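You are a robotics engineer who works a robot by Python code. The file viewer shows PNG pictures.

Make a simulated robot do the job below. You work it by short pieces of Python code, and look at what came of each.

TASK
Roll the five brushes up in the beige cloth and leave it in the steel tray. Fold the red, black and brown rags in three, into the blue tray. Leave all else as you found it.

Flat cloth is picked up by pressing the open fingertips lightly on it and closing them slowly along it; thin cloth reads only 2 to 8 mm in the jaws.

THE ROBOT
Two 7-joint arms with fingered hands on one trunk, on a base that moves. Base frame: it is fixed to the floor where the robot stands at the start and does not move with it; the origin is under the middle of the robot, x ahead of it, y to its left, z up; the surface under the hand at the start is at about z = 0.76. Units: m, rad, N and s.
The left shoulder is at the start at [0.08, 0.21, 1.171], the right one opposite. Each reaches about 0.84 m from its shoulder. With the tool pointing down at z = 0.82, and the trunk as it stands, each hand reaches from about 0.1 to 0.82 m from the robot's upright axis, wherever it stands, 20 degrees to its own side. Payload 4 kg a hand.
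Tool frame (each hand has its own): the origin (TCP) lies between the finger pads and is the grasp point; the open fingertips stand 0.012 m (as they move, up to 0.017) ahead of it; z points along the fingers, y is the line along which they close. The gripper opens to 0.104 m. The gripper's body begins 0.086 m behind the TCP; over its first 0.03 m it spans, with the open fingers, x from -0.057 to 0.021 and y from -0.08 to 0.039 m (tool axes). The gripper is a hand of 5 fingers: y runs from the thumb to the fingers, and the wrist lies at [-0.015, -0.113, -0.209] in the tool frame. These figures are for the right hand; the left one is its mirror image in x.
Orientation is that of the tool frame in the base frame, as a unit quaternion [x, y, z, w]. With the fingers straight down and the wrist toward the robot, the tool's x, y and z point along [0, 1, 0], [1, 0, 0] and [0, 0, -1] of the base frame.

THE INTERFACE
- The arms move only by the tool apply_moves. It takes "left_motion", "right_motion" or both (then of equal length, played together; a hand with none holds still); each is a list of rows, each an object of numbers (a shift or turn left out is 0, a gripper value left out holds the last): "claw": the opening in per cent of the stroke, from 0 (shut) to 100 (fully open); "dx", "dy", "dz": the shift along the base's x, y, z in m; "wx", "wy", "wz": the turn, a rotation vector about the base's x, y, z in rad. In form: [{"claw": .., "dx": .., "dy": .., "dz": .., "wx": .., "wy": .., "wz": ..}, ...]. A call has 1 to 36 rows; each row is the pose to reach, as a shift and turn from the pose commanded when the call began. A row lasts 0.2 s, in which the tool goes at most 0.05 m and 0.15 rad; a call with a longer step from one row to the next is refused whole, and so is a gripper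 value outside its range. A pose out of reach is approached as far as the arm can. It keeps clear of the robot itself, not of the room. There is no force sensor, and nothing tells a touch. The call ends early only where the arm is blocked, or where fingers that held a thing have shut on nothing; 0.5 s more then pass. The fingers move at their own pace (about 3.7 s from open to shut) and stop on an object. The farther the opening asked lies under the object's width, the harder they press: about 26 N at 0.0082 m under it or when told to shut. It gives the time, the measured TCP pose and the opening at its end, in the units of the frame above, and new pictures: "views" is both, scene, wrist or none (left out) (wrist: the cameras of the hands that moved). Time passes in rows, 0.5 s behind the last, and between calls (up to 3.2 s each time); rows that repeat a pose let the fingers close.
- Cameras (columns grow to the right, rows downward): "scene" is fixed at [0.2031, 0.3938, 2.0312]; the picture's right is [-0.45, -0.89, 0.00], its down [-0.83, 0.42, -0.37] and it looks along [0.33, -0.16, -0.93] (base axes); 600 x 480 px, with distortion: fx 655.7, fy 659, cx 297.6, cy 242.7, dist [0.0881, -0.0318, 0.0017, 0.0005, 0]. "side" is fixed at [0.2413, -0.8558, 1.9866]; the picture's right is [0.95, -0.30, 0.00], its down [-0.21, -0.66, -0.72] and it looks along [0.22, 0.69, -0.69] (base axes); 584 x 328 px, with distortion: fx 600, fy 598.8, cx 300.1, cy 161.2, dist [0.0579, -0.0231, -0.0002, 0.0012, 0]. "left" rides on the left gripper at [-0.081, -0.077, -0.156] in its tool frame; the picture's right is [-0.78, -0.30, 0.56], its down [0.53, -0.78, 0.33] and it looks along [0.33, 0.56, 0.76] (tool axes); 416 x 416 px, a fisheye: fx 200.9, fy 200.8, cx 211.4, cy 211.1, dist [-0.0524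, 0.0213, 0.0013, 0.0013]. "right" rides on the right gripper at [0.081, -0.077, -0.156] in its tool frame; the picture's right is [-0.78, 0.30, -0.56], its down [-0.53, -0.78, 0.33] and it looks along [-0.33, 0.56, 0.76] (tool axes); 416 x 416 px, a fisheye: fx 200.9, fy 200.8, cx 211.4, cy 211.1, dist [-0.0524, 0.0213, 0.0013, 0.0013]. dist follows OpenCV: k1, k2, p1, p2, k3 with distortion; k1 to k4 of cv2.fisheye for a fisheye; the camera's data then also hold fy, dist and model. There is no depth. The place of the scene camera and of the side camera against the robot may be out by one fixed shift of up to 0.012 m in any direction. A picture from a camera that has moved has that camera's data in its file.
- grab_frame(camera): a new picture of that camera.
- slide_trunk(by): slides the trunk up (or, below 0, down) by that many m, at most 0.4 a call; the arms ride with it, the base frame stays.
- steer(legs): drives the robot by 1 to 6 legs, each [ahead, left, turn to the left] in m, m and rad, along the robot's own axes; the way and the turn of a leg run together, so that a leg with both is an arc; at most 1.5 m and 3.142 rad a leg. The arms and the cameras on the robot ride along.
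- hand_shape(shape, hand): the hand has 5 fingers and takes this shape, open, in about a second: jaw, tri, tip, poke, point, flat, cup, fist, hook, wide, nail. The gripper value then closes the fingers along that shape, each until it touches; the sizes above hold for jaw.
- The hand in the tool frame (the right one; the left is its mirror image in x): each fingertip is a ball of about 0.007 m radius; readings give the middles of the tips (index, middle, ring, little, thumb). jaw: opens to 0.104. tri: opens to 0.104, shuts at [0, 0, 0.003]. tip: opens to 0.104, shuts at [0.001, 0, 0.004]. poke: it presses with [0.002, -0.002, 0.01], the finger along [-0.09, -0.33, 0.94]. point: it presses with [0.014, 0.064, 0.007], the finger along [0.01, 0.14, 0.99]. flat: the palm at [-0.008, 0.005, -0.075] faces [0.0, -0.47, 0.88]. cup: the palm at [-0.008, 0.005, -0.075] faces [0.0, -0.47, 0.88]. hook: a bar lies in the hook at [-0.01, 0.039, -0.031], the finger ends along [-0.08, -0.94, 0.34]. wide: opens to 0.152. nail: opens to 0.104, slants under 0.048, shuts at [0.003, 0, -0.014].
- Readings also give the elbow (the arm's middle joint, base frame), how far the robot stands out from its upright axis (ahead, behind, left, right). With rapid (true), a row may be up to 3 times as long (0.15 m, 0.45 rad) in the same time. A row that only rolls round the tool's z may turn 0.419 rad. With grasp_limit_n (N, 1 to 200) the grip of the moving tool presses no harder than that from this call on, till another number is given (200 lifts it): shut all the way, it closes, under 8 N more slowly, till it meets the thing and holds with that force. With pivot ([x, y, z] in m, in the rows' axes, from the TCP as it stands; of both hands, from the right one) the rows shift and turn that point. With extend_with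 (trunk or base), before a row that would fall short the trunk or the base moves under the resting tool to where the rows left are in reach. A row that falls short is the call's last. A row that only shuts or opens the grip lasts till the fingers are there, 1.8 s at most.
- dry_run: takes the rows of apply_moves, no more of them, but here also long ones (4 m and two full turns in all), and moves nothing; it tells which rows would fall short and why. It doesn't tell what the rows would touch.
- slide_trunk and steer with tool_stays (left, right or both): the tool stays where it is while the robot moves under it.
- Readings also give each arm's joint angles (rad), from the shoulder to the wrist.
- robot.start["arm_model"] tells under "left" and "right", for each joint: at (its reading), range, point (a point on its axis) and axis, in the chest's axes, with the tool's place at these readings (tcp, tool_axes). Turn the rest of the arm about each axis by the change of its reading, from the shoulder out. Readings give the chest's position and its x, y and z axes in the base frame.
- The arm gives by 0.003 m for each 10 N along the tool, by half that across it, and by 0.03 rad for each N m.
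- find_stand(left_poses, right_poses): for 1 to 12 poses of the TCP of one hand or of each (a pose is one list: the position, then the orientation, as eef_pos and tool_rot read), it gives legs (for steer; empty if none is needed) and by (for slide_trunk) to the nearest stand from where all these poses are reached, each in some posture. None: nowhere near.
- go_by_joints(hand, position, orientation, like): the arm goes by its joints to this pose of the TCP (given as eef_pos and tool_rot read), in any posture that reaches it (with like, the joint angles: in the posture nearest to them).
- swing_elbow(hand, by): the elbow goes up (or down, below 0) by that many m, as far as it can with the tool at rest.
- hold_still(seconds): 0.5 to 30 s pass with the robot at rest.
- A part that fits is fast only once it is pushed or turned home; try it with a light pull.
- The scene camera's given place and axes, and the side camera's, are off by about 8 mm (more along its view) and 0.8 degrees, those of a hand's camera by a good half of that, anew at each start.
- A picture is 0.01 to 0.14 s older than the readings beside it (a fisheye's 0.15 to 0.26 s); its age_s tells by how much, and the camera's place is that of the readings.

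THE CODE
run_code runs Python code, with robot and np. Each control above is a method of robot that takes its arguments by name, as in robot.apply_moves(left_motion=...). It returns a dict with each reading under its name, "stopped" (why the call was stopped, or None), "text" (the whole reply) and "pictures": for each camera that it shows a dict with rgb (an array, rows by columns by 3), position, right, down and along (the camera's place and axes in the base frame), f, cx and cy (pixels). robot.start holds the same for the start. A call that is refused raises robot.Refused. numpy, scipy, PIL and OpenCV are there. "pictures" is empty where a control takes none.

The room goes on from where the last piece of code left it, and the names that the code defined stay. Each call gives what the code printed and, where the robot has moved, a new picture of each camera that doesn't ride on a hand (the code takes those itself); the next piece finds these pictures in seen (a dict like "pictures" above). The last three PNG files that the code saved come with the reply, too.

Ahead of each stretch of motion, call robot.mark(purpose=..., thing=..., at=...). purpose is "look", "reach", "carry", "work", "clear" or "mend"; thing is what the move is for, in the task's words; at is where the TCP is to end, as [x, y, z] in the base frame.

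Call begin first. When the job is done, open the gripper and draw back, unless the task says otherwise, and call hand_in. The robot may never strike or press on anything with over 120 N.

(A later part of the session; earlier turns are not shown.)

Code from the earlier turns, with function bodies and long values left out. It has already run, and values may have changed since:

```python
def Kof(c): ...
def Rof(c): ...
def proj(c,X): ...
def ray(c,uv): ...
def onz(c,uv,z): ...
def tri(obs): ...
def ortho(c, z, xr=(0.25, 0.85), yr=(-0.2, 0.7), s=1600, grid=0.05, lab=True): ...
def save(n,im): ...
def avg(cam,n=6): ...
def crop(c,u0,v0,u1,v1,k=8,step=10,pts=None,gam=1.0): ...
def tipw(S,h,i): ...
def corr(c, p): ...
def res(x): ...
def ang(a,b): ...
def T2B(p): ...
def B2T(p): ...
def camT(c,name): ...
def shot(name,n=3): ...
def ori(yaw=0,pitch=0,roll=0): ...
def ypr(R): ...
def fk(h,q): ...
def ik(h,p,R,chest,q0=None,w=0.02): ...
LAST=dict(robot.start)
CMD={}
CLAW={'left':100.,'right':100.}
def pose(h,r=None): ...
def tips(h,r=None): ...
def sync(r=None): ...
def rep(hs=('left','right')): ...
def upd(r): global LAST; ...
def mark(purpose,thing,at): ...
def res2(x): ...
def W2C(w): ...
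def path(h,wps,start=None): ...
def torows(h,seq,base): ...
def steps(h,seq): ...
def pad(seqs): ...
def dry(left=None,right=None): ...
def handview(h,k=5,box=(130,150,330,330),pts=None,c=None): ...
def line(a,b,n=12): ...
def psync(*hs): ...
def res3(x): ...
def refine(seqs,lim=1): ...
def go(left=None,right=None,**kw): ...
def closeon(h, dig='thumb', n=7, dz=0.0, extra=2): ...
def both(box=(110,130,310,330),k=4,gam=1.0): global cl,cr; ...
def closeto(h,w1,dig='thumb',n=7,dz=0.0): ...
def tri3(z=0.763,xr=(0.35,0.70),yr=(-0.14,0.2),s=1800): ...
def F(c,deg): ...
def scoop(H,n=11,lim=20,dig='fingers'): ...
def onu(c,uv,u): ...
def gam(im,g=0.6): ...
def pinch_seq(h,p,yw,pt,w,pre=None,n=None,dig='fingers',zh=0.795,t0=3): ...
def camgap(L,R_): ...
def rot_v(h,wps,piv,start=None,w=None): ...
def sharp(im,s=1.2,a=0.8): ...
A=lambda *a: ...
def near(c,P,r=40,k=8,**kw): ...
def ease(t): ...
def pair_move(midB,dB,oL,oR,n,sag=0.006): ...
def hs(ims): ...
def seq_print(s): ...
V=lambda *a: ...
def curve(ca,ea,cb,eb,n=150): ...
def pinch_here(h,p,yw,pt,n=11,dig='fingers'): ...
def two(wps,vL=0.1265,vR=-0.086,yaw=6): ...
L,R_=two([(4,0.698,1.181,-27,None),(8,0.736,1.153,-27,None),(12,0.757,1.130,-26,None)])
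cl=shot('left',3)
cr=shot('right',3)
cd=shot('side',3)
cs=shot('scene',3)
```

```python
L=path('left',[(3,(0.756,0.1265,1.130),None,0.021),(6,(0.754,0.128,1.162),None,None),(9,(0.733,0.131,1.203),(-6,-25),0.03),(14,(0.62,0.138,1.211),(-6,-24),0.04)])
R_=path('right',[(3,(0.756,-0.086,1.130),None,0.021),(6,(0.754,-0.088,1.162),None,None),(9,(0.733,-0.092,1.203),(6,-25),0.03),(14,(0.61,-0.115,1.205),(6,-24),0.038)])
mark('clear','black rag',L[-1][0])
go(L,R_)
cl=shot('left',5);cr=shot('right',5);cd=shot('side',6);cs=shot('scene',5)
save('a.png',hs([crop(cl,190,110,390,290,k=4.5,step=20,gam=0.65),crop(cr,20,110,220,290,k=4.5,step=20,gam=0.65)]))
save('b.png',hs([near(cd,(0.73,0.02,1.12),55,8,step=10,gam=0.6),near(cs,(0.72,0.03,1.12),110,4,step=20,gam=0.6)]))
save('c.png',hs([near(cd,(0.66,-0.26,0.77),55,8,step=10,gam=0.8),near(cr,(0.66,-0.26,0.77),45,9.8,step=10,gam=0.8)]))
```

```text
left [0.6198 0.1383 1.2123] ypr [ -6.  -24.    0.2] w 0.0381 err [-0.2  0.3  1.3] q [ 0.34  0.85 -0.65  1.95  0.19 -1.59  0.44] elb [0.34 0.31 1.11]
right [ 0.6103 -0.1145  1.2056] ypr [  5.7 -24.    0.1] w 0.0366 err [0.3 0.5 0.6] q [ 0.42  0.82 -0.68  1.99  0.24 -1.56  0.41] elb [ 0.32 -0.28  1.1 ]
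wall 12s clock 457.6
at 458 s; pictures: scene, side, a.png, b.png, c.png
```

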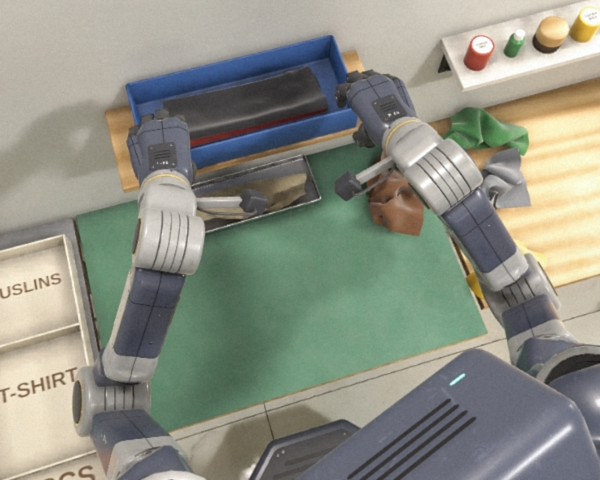

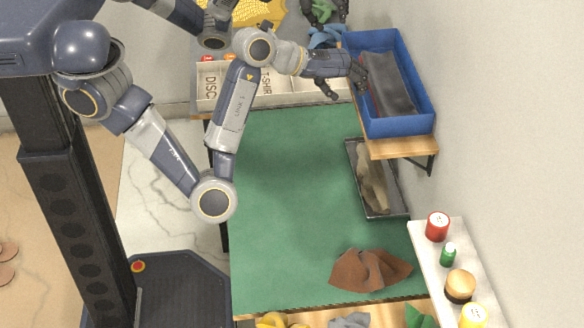

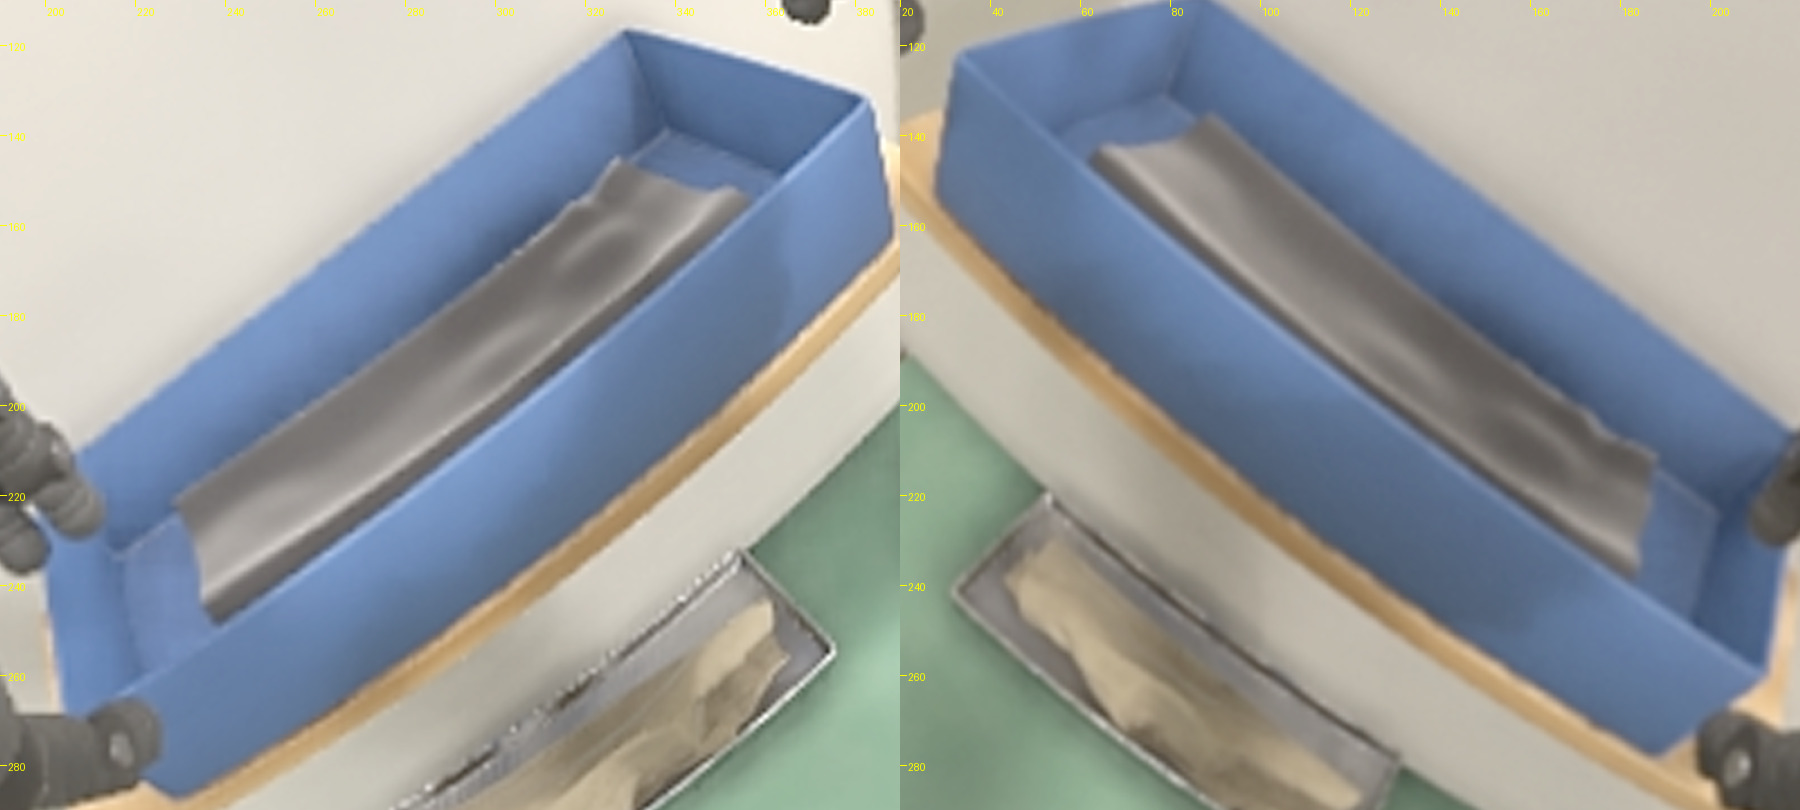

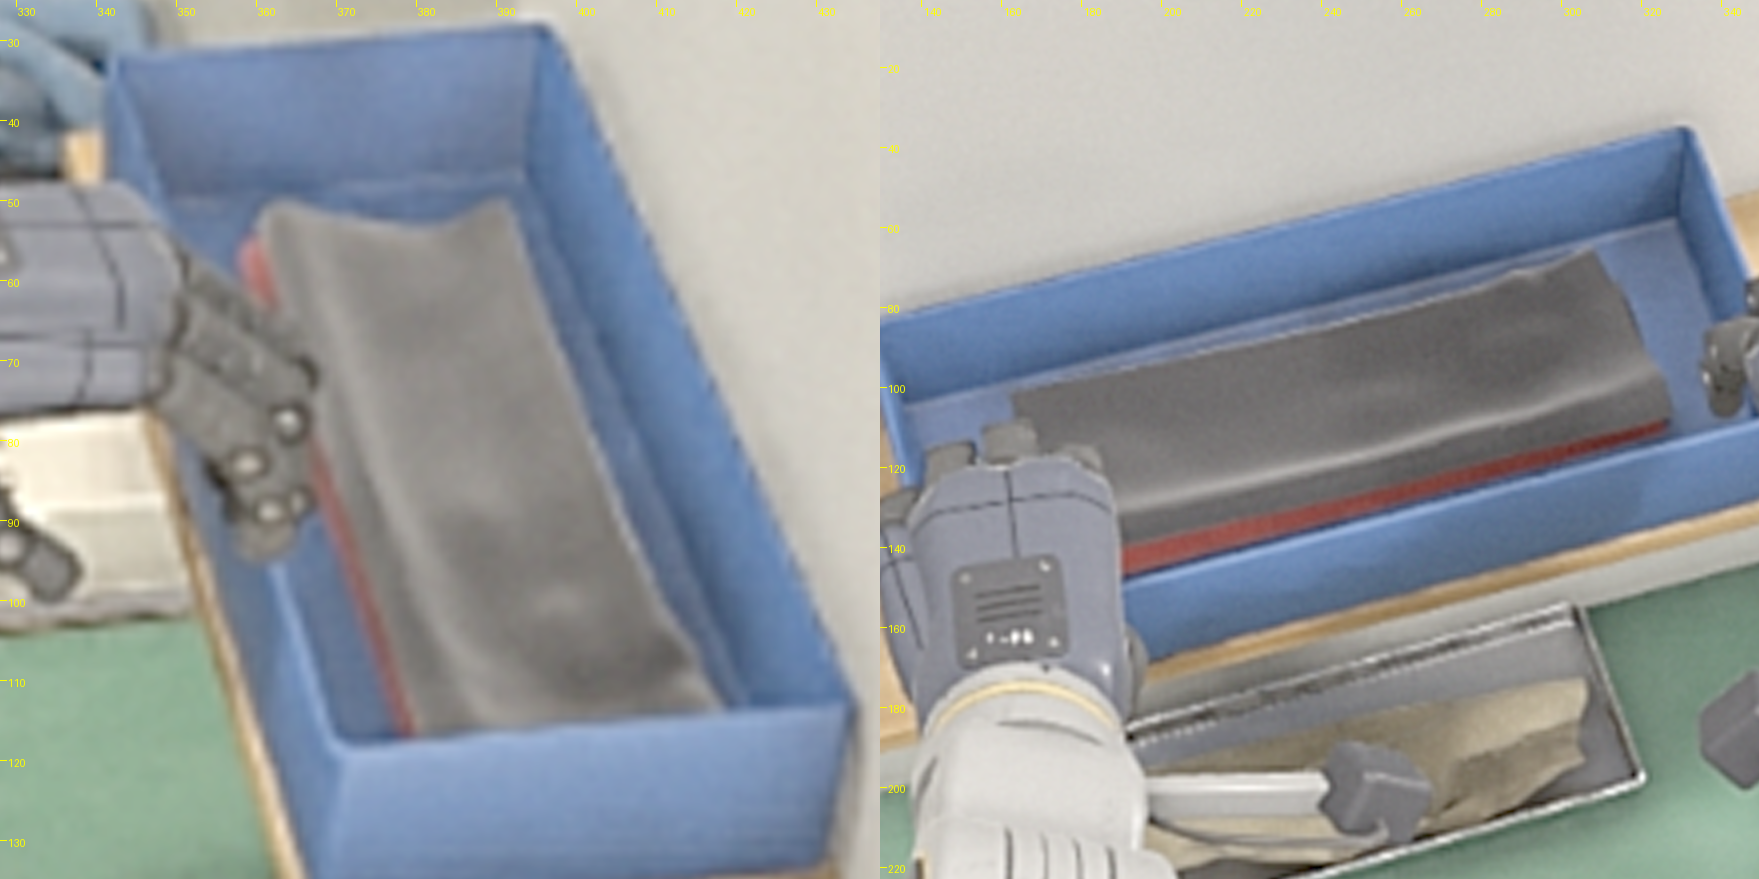

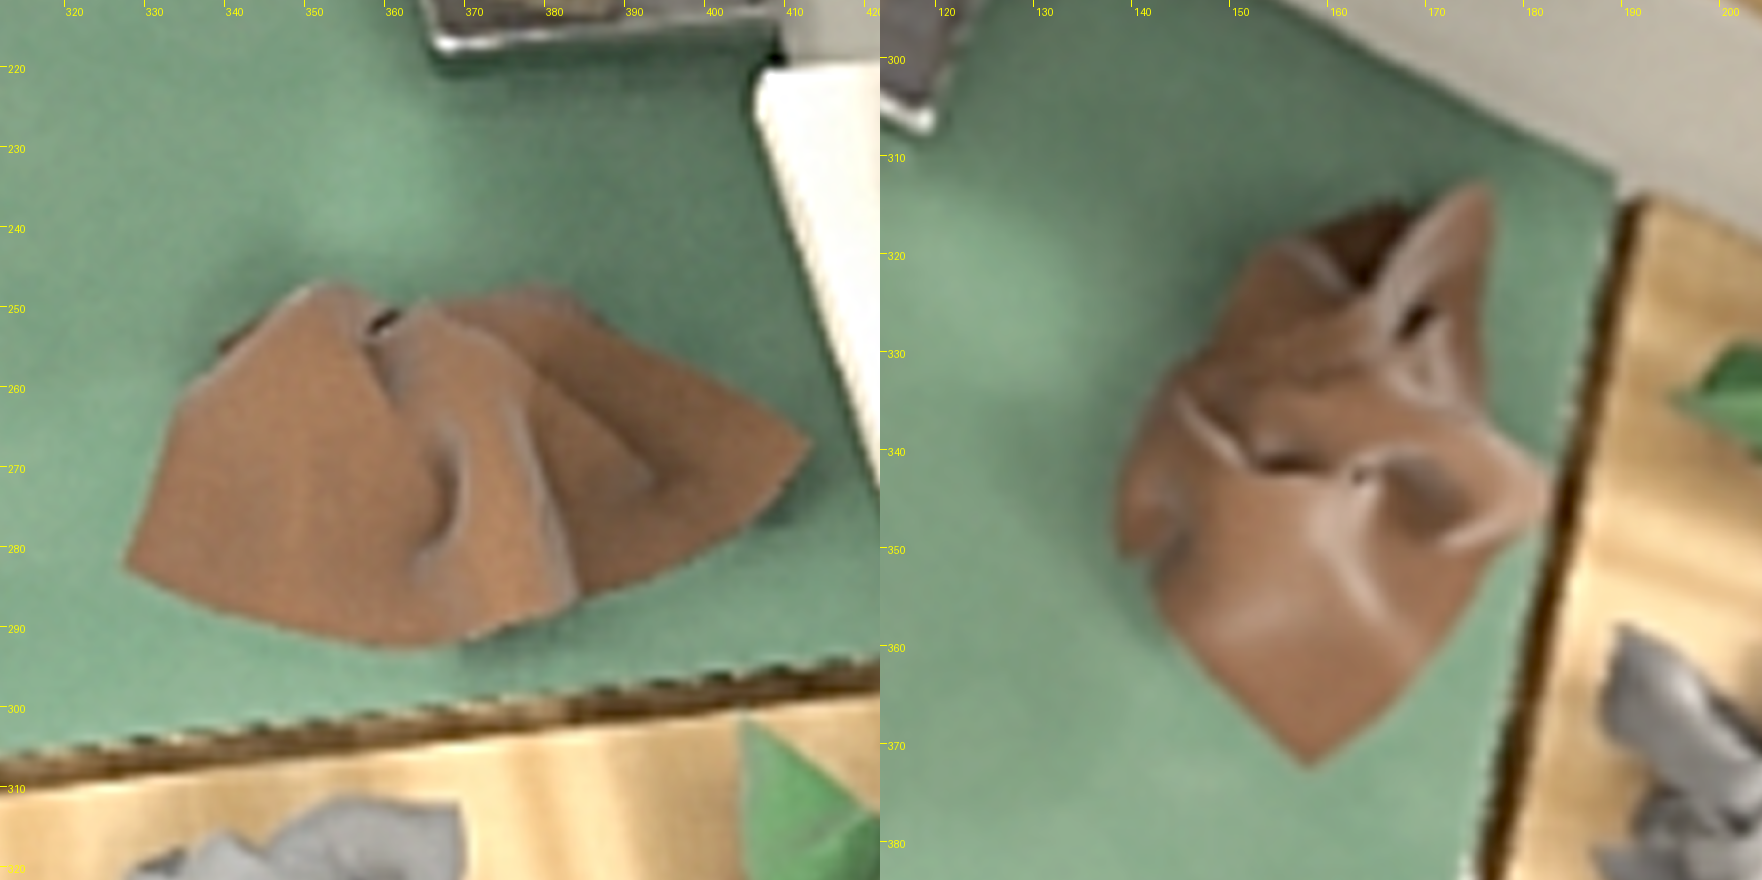

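```python
print('FL',tri([(cl,A(228.7,220.3)),(cr,A(89.3,135)),(cd,A(390.5,49.5)),(cs,A(162.5,101.5))]))
print('FR',tri([(cl,A(327.5,144.5)),(cr,A(188,211)),(cs,A(308,65.5))]))
print('NL top',tri([(cl,A(235,243.5)),(cr,A(64,142)),(cd,A(363,50))]))
print('NR top',tri([(cl,A(352,151.5)),(cr,A(184,233)),(cs,A(324,95))]))
print('brown near corner',tri([(cd,A(327.3,282.3)),(cr,A(158.3,372.7)),(cs,A(418.5,235))]),onz(cr,A(158.3,372.7),0.762),onz(cs,A(418.5,235),0.762))
print('brown far corner',tri([(cd,A(413.3,267)),(cr,A(175.5,312.7))]))
print('edges',onz(cr,A(143,356),0.765),onz(cr,A(170,361.5),0.762),onz(cr,A(165,367.5),0.762),onz(cr,A(150,364),0.762))
save('a.png',hs([ortho(c,0.765,(0.52,0.82),(-0.37,-0.15),2800,0.02) for c in (cs,cd,cr)]))
```

```text
FL (array([0.7774, 0.144 , 1.1176]), [0.0003, 0.0007, 0.0005, 0.0003])
FR (array([ 0.7826, -0.1043,  1.1121]), [0.0, 0.0008, 0.0007])
NL top (array([0.7069, 0.1458, 1.122 ]), [0.0004, 0.0004, 0.0002])
NR top (array([ 0.717 , -0.1116,  1.1154]), [0.0015, 0.0016, 0.0011])
brown near corner (array([ 0.5581, -0.2879,  0.7634]), [0.0003, 0.0013, 0.0014]) [[ 0.5572 -0.2879  0.762 ]] [[ 0.56   -0.2888  0.762 ]]
brown far corner (array([ 0.7671, -0.2827,  0.7809]), [0.0008, 0.0008])
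edges [[ 0.5893 -0.2302  0.765 ]] [[ 0.6049 -0.3143  0.762 ]] [[ 0.5804 -0.3036  0.762 ]] [[ 0.5745 -0.2573  0.762 ]]
at 458 s; pictures: a.png
```

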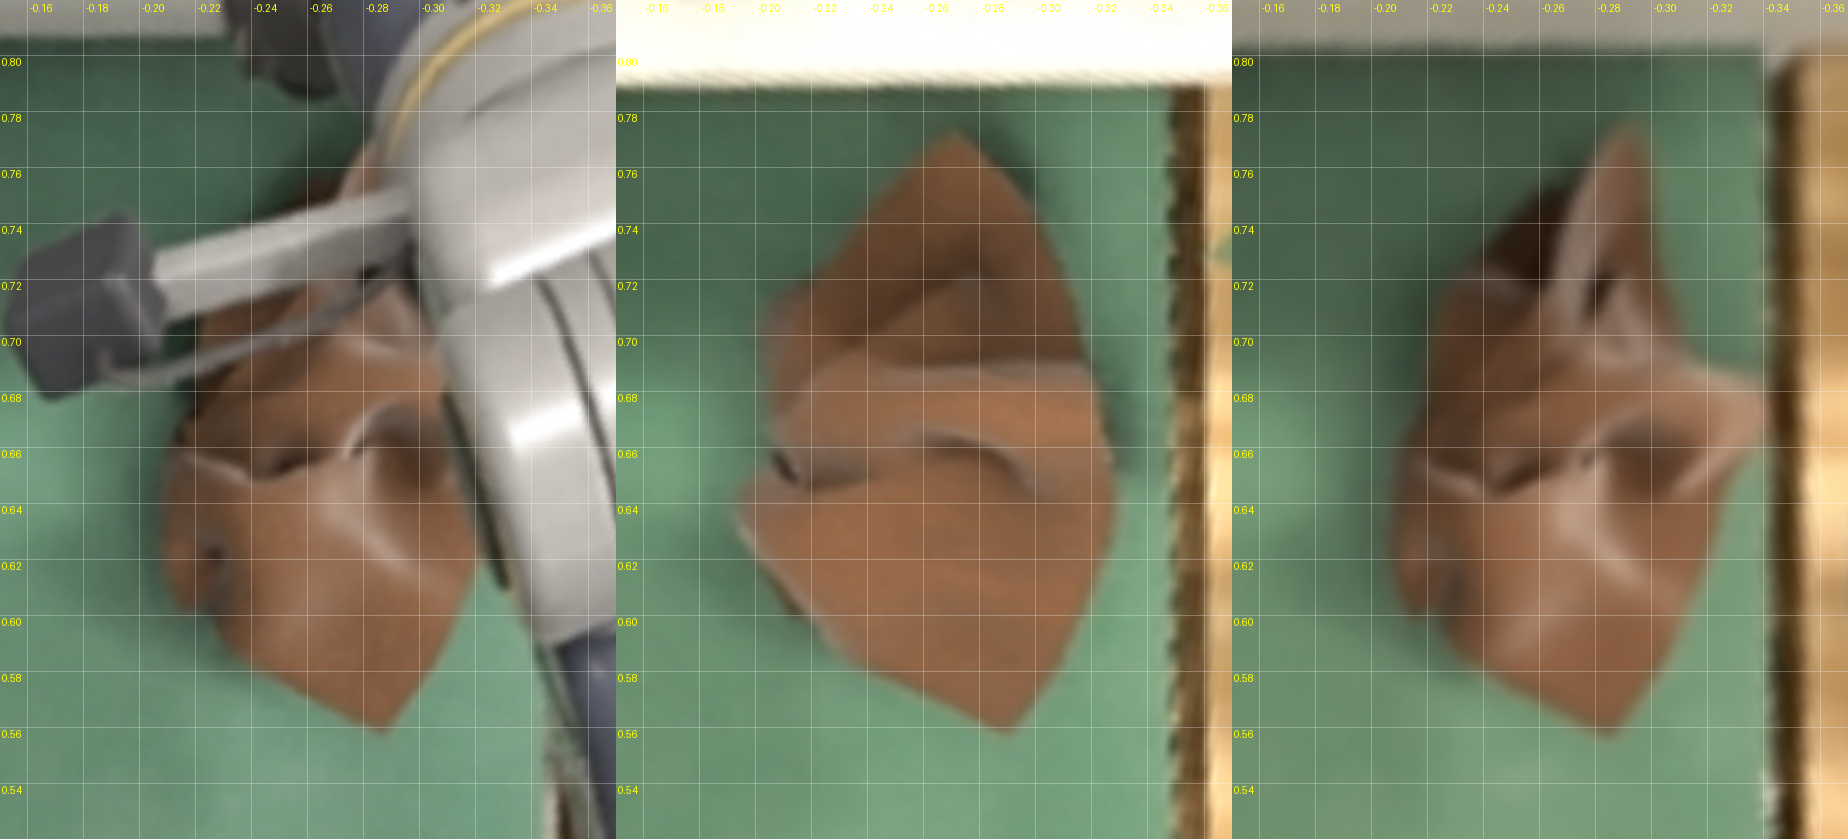

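```python
mark('reach','brown rag',(0.5895,-0.2807,0.7675))
R_=path('right',[(5,(0.585,-0.215,1.10),(9,-17),None),(10,(0.585,-0.272,0.91),(12,-6),None),(14,(0.5895,-0.2807,0.803),(13,-2),0.036)])
dry(None,R_+[(V(0.61,-0.276,0.765),ori(13,-2),0)])
go(None,R_)
cr=shot('right',4)
tp=tips('right');print(np.round(tp,4))
pts=proj(cr,np.c_[tp[:,:2],np.full(5,0.762)])
save('a.png',hs([crop(cr,100,130,290,320,k=4.7,step=20,pts=pts,gam=0.8),ortho(cr,0.762,(0.53,0.71),(-0.36,-0.18),5000,0.02)]))
```

```text
{'right': array([0.044, 0.045])} 15
every row is in reach
right fingertips at the last pose, as now bent (base frame): [[0.631, -0.077, 0.763], [0.632, -0.094, 0.763], [0.632, -0.111, 0.766], [0.636, -0.126, 0.779], [0.579, -0.086, 0.762]]
right [ 0.5895 -0.2804  0.8042] ypr [12.6 -2.   0. ] w 0.0357 err [0.  0.3 1.2] q [ 0.86  0.35 -0.72  1.16  0.59 -0.83 -0.6 ] elb [ 0.18 -0.26  1.03]
wall 4s clock 461.4
[[ 0.613  -0.2693  0.8009]
 [ 0.6162 -0.2862  0.8006]
 [ 0.6205 -0.3026  0.804 ]
 [ 0.6257 -0.3167  0.8163]
 [ 0.5642 -0.2866  0.7997]]
at 461 s; pictures: scene, side, a.png
```

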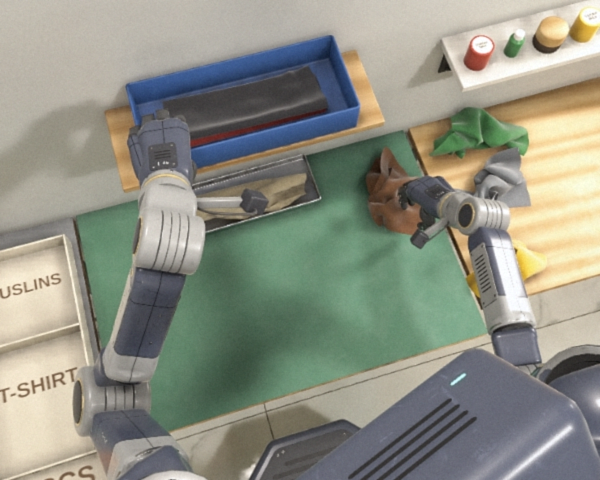

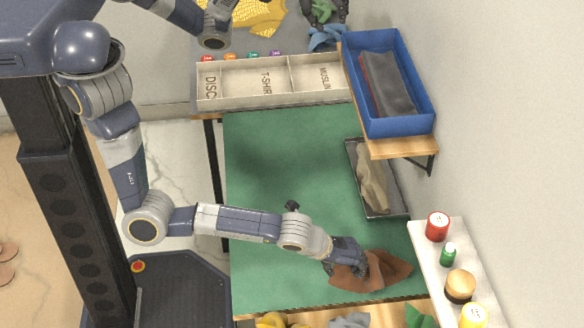

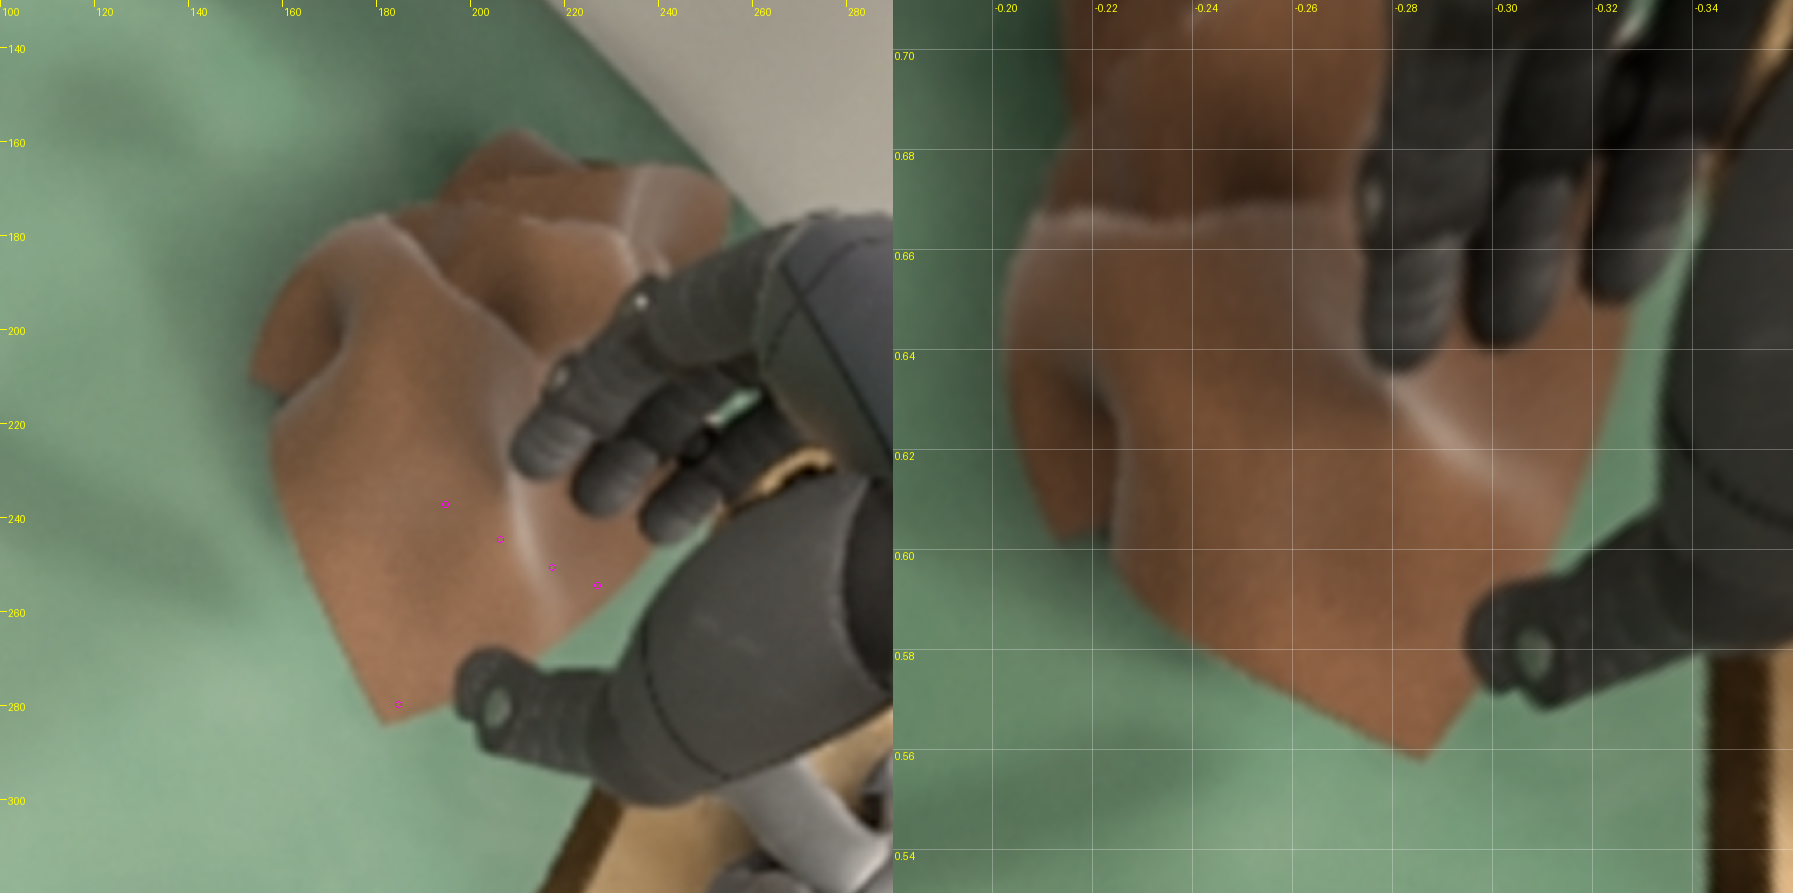

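```python
R_=pinch_here('right',(0.5905,-0.2795,0.7674),13,-2.2,n=10)
go(None,R_,grasp_limit_n=10)
cr=shot('right',3)
save('a.png',crop(cr,110,130,300,320,k=4.7,step=20,gam=0.8))
```

```text
right [ 0.6085 -0.2747  0.7702] ypr [12.6 -2.2 -0.1] w 0.0133 err [0.5 0.7 2.8] q [ 0.75  0.42 -0.71  0.96  0.67 -0.68 -0.62] elb [ 0.2  -0.27  1.04]
wall 14s clock 464.9
at 465 s; pictures: scene, side, a.png
```

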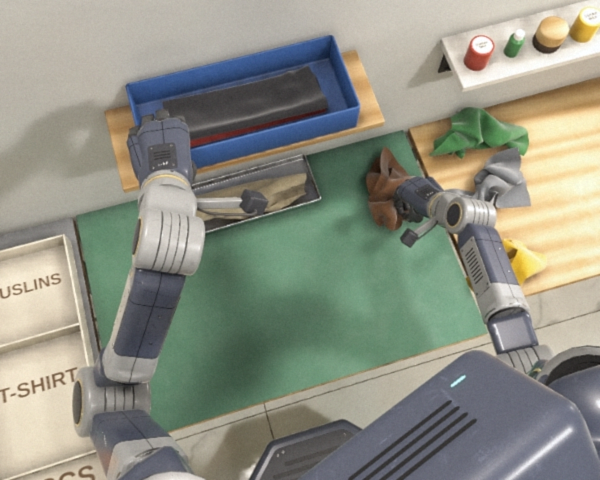

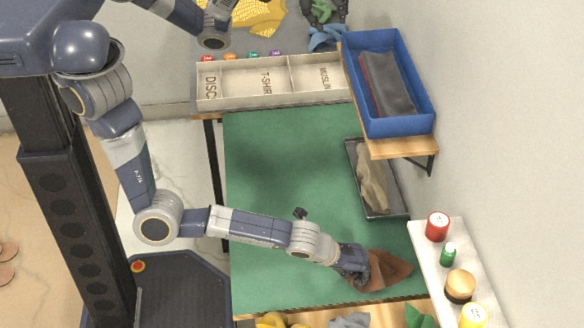

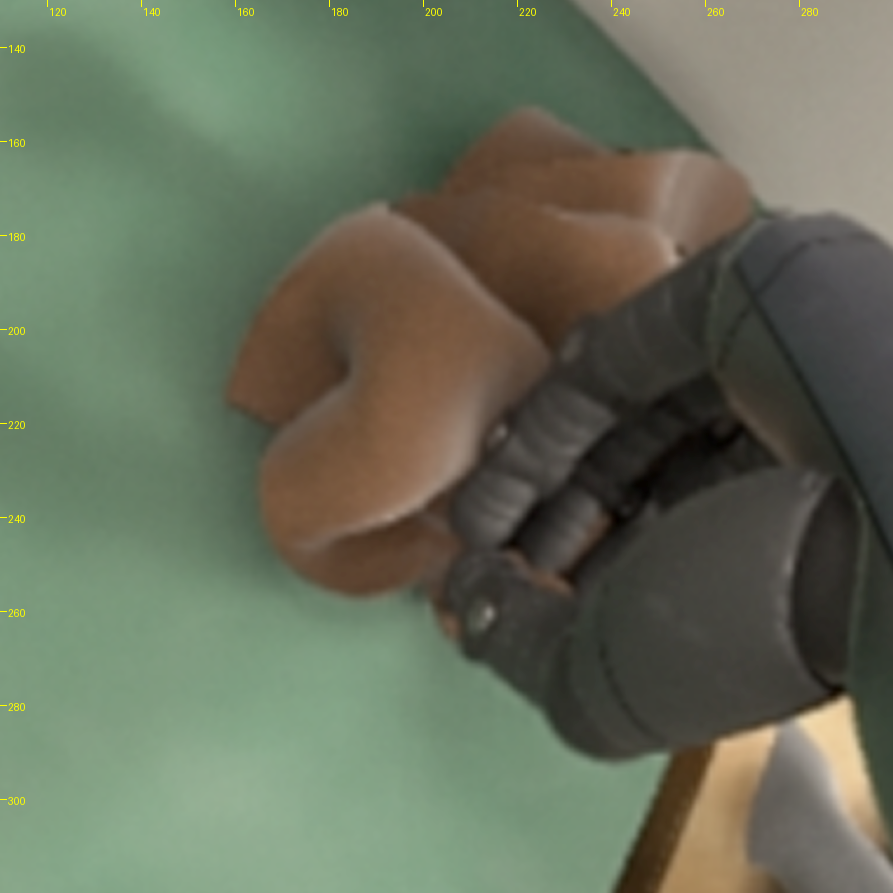

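```python
cr=shot('right',5);cd=shot('side',5)
print(pose('right')[0],LAST['right_grip_width'],CMD['right'][0],CLAW)
save('a.png',hs([crop(sharp(cr['rgb']),160,205,260,295,k=9,step=10,gam=0.7),near(cd,(0.62,-0.275,0.78),36,11.2,step=10,gam=0.7)]))
R_=path('right',[(3,(0.606,-0.274,0.815),(13,-5),None),(8,(0.585,-0.255,0.96),(14,-18),None),(13,(0.560,-0.17,1.12),(15,-30),None),(19,(0.55,-0.03,1.25),(15,-35),None)])
L=path('left',[(8,(0.56,0.16,1.13),(10,-14,-32),None),(19,(0.49,0.11,1.03),(36,0,-78),0.05)])
dry(L,R_);print(camgap(L,R_))
```

```text
[ 0.6085 -0.2747  0.7702] 0.0133 [ 0.608  -0.2755  0.7674] {'left': 38.46153846153847, 'right': 0.0}
{'left': array([0.017, 0.109]), 'right': array([0.042, 0.053])} 19
every row is in reach
left fingertips at the last pose, as now bent (base frame): [[0.581, 0.324, 1.036], [0.58, 0.327, 1.019], [0.576, 0.334, 1.004], [0.572, 0.348, 0.991], [0.531, 0.302, 1.03]]
right fingertips at the last pose, as now bent (base frame): [[0.598, 0.174, 1.254], [0.601, 0.158, 1.256], [0.6, 0.141, 1.255], [0.595, 0.127, 1.267], [0.585, 0.169, 1.248]]
0.25489193840372637
at 465 s; pictures: scene, side, a.png
```

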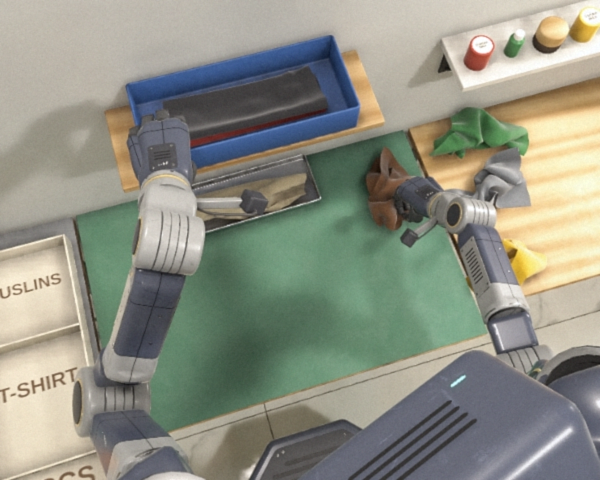

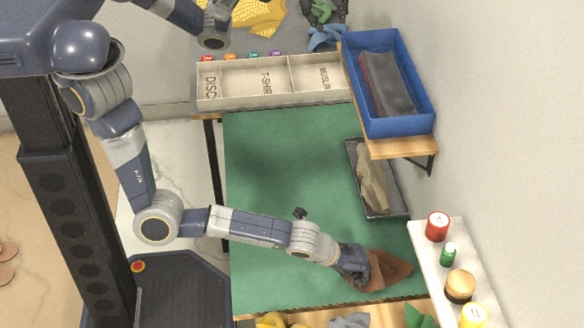

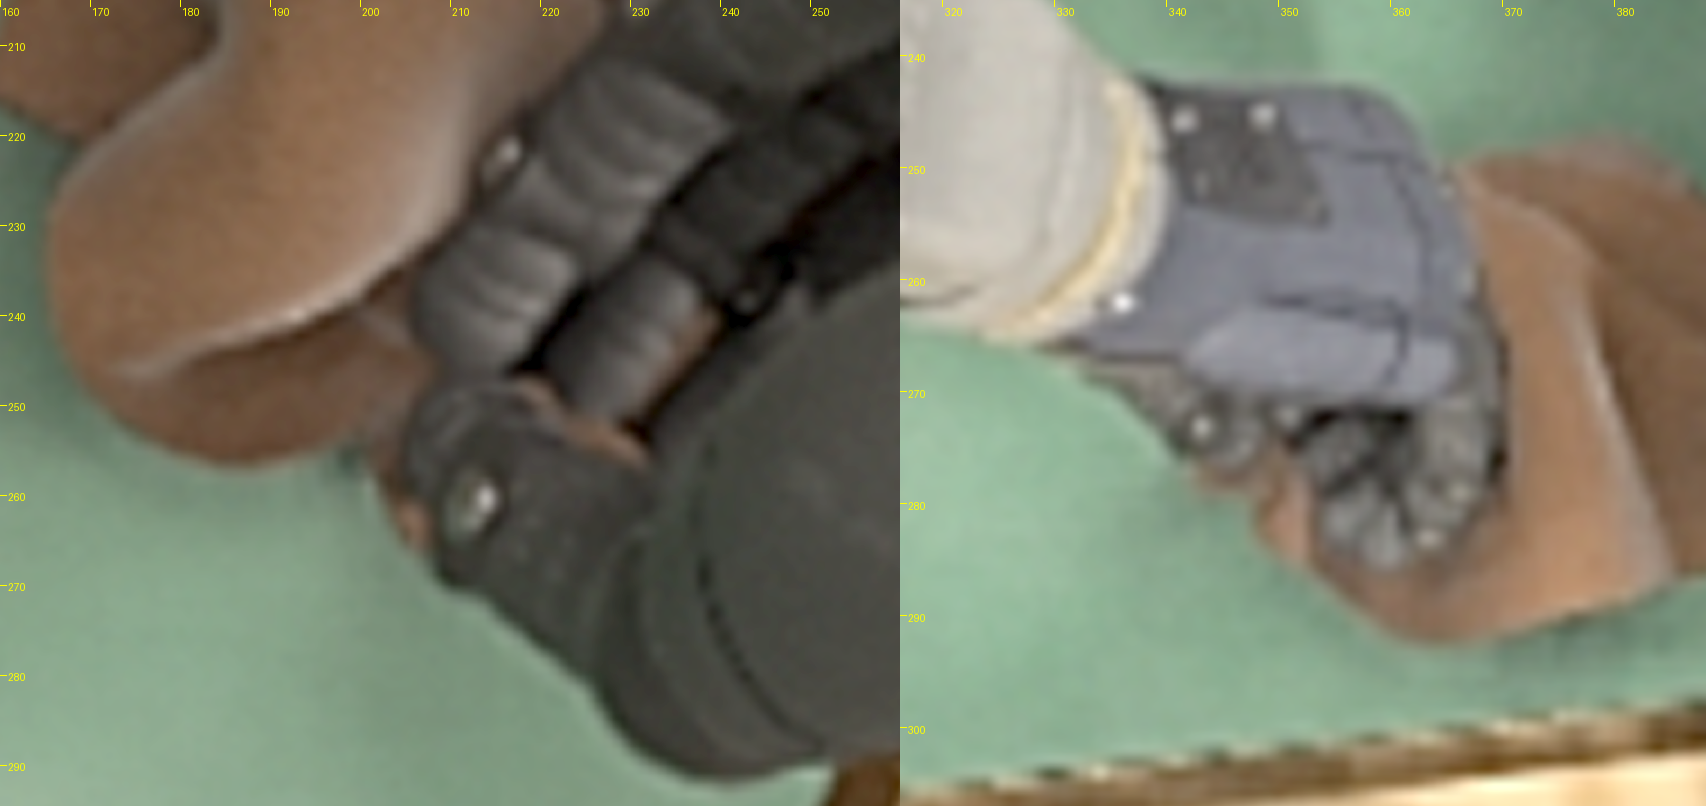

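```python
mark('carry','brown rag',(0.55,-0.03,1.25))
go(L,R_)
cs=shot('scene',3);cd=shot('side',3);cl=shot('left',3);cr=shot('right',3)
cl=shot('left',3);cr=shot('right',3)
save('a.png',hs([crop(cl,170,150,416,400,k=3.7,step=20,gam=0.8),crop(cr,50,190,250,400,k=4.4,step=20,gam=0.8)]))
save('b.png',hs([near(cs,(0.55,-0.03,1.08),70,5.5,step=20,gam=0.8),near(cd,(0.55,-0.03,1.08),75,5.2,step=20,gam=0.8)]))
```

```text
left [0.4892 0.1096 1.0309] ypr [ 35.7   0.2 -77.8] w 0.0487 err [-0.8 -0.4  0.9] q [ 0.43 -0.54 -0.31  1.99  1.22 -0.43  0.  ] elb [-0.02  0.17  1.07]
right [ 0.5509 -0.0298  1.2511] ypr [ 14.9 -35.1   0.4] w 0.0115 err [0.9 0.2 1.1] q [ 0.27  0.81 -0.74  2.2   0.13 -1.57  0.5 ] elb [ 0.33 -0.26  1.1 ]
wall 18s clock 469.8
at 472 s; pictures: scene, side, a.png, b.png
```

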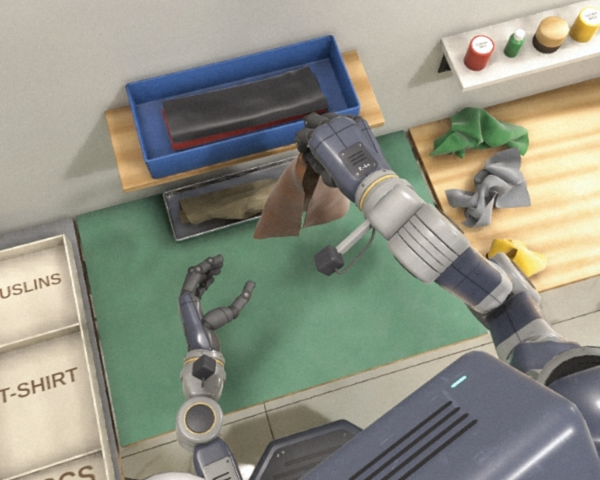

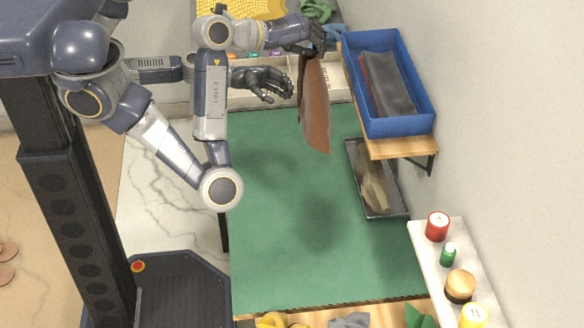

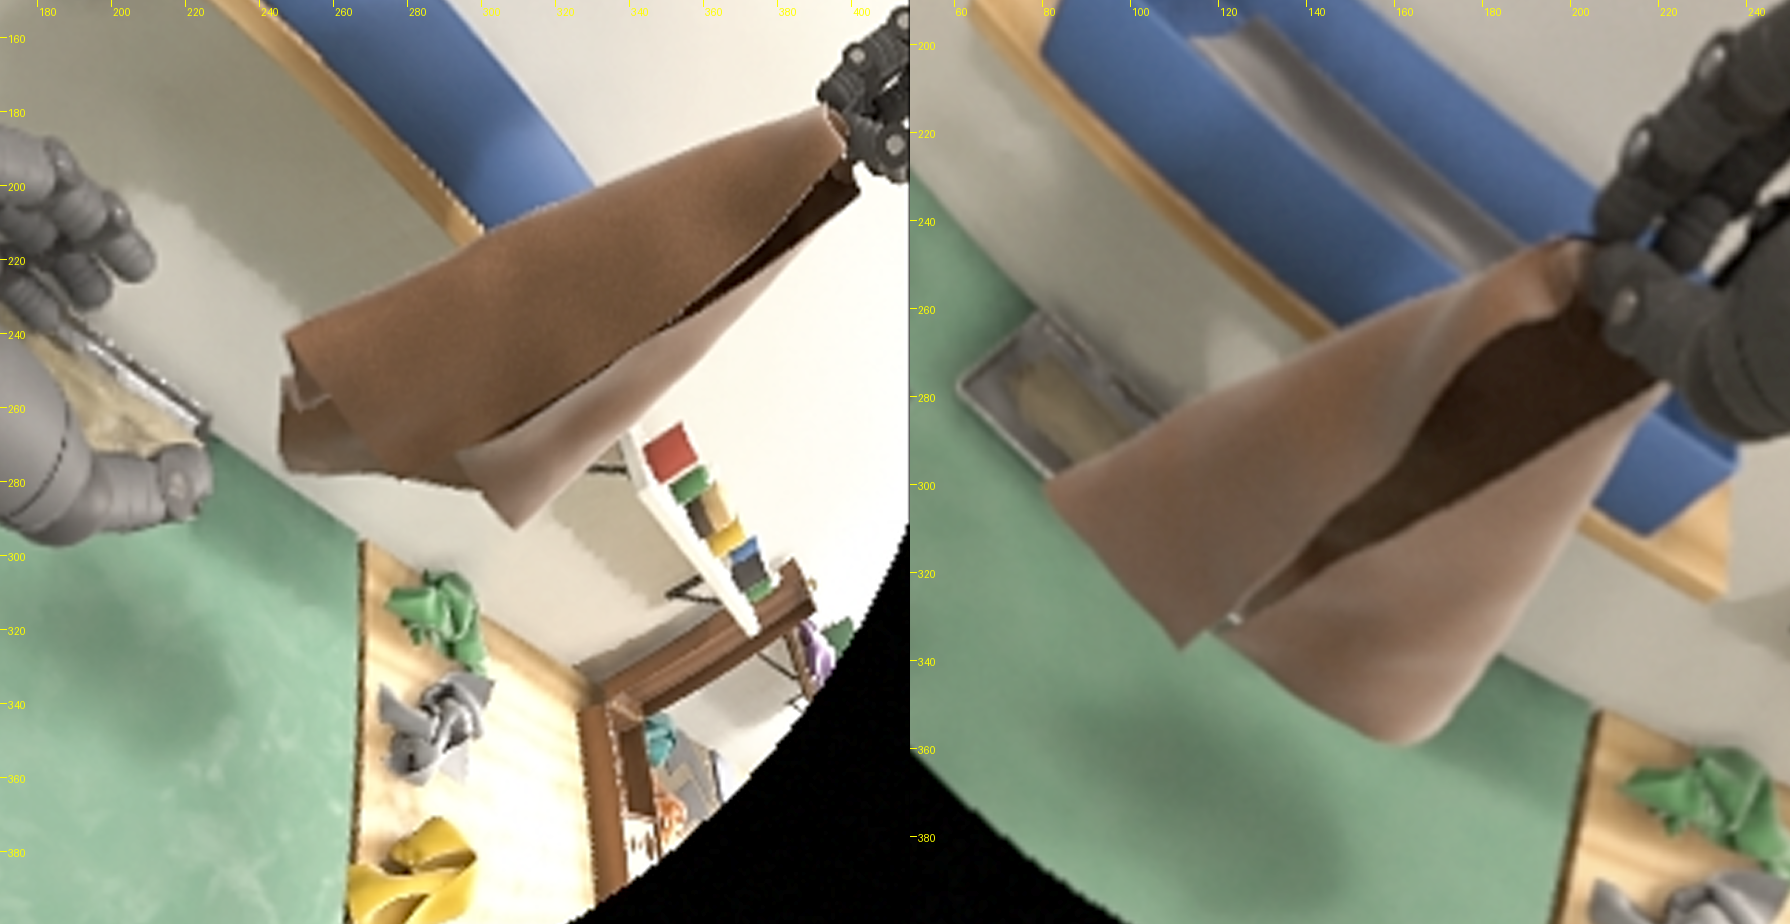

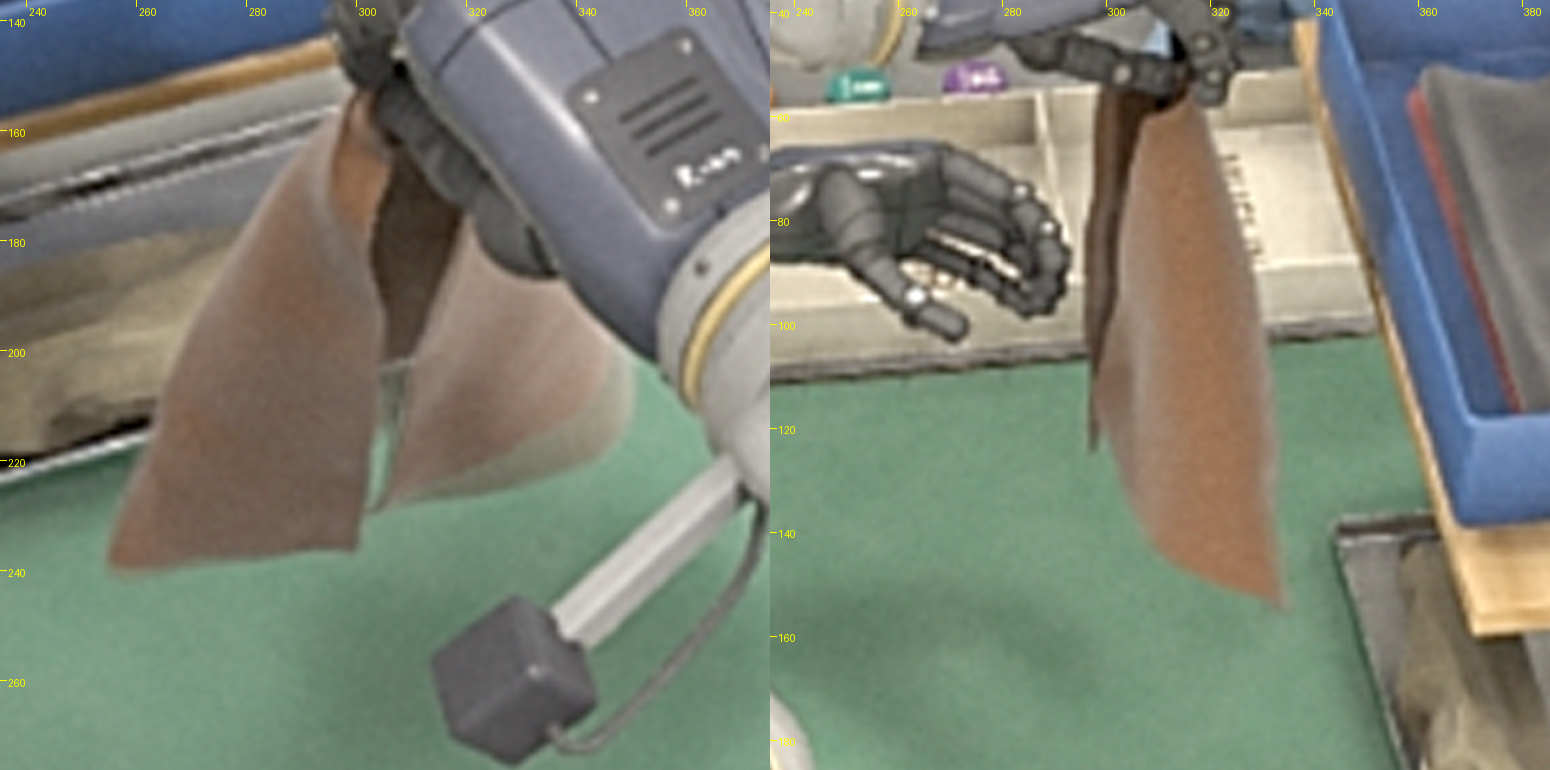

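```python
cl=shot('left',5);cr=shot('right',5);cs=shot('scene',4);cd=shot('side',4)
save('a.png',hs([crop(sharp(cl['rgb']),235,215,335,305,k=9,step=10,gam=0.65),crop(sharp(cr['rgb']),75,280,175,370,k=9,step=10,gam=0.65)]))
print('left corner',tri([(cs,A(300,236.3)),(cr,A(111.7,337.7)),(cd,A(297.3,125))]))
print('left vertex',tri([(cs,A(255,240)),(cr,A(80.5,299.5)),(cl,A(247,240))]))
print('right corner',tri([(cs,A(302,229.5)),(cr,A(118.5,332)),(cl,A(293,272))]))
print('right vertex',tri([(cs,A(344,218)),(cr,A(162,358.5)),(cl,A(309,292.5))]))
```

```text
left corner (array([ 0.5226, -0.0125,  1.0313]), [0.0015, 0.0032, 0.002])
left vertex (array([0.5381, 0.0618, 1.038 ]), [0.0047, 0.0036, 0.0018])
right corner (array([ 0.5267, -0.0152,  1.0537]), [0.0037, 0.0044, 0.0009])
right vertex (array([ 0.5348, -0.0931,  1.0389]), [0.0049, 0.0041, 0.002])
at 472 s; pictures: a.png
```

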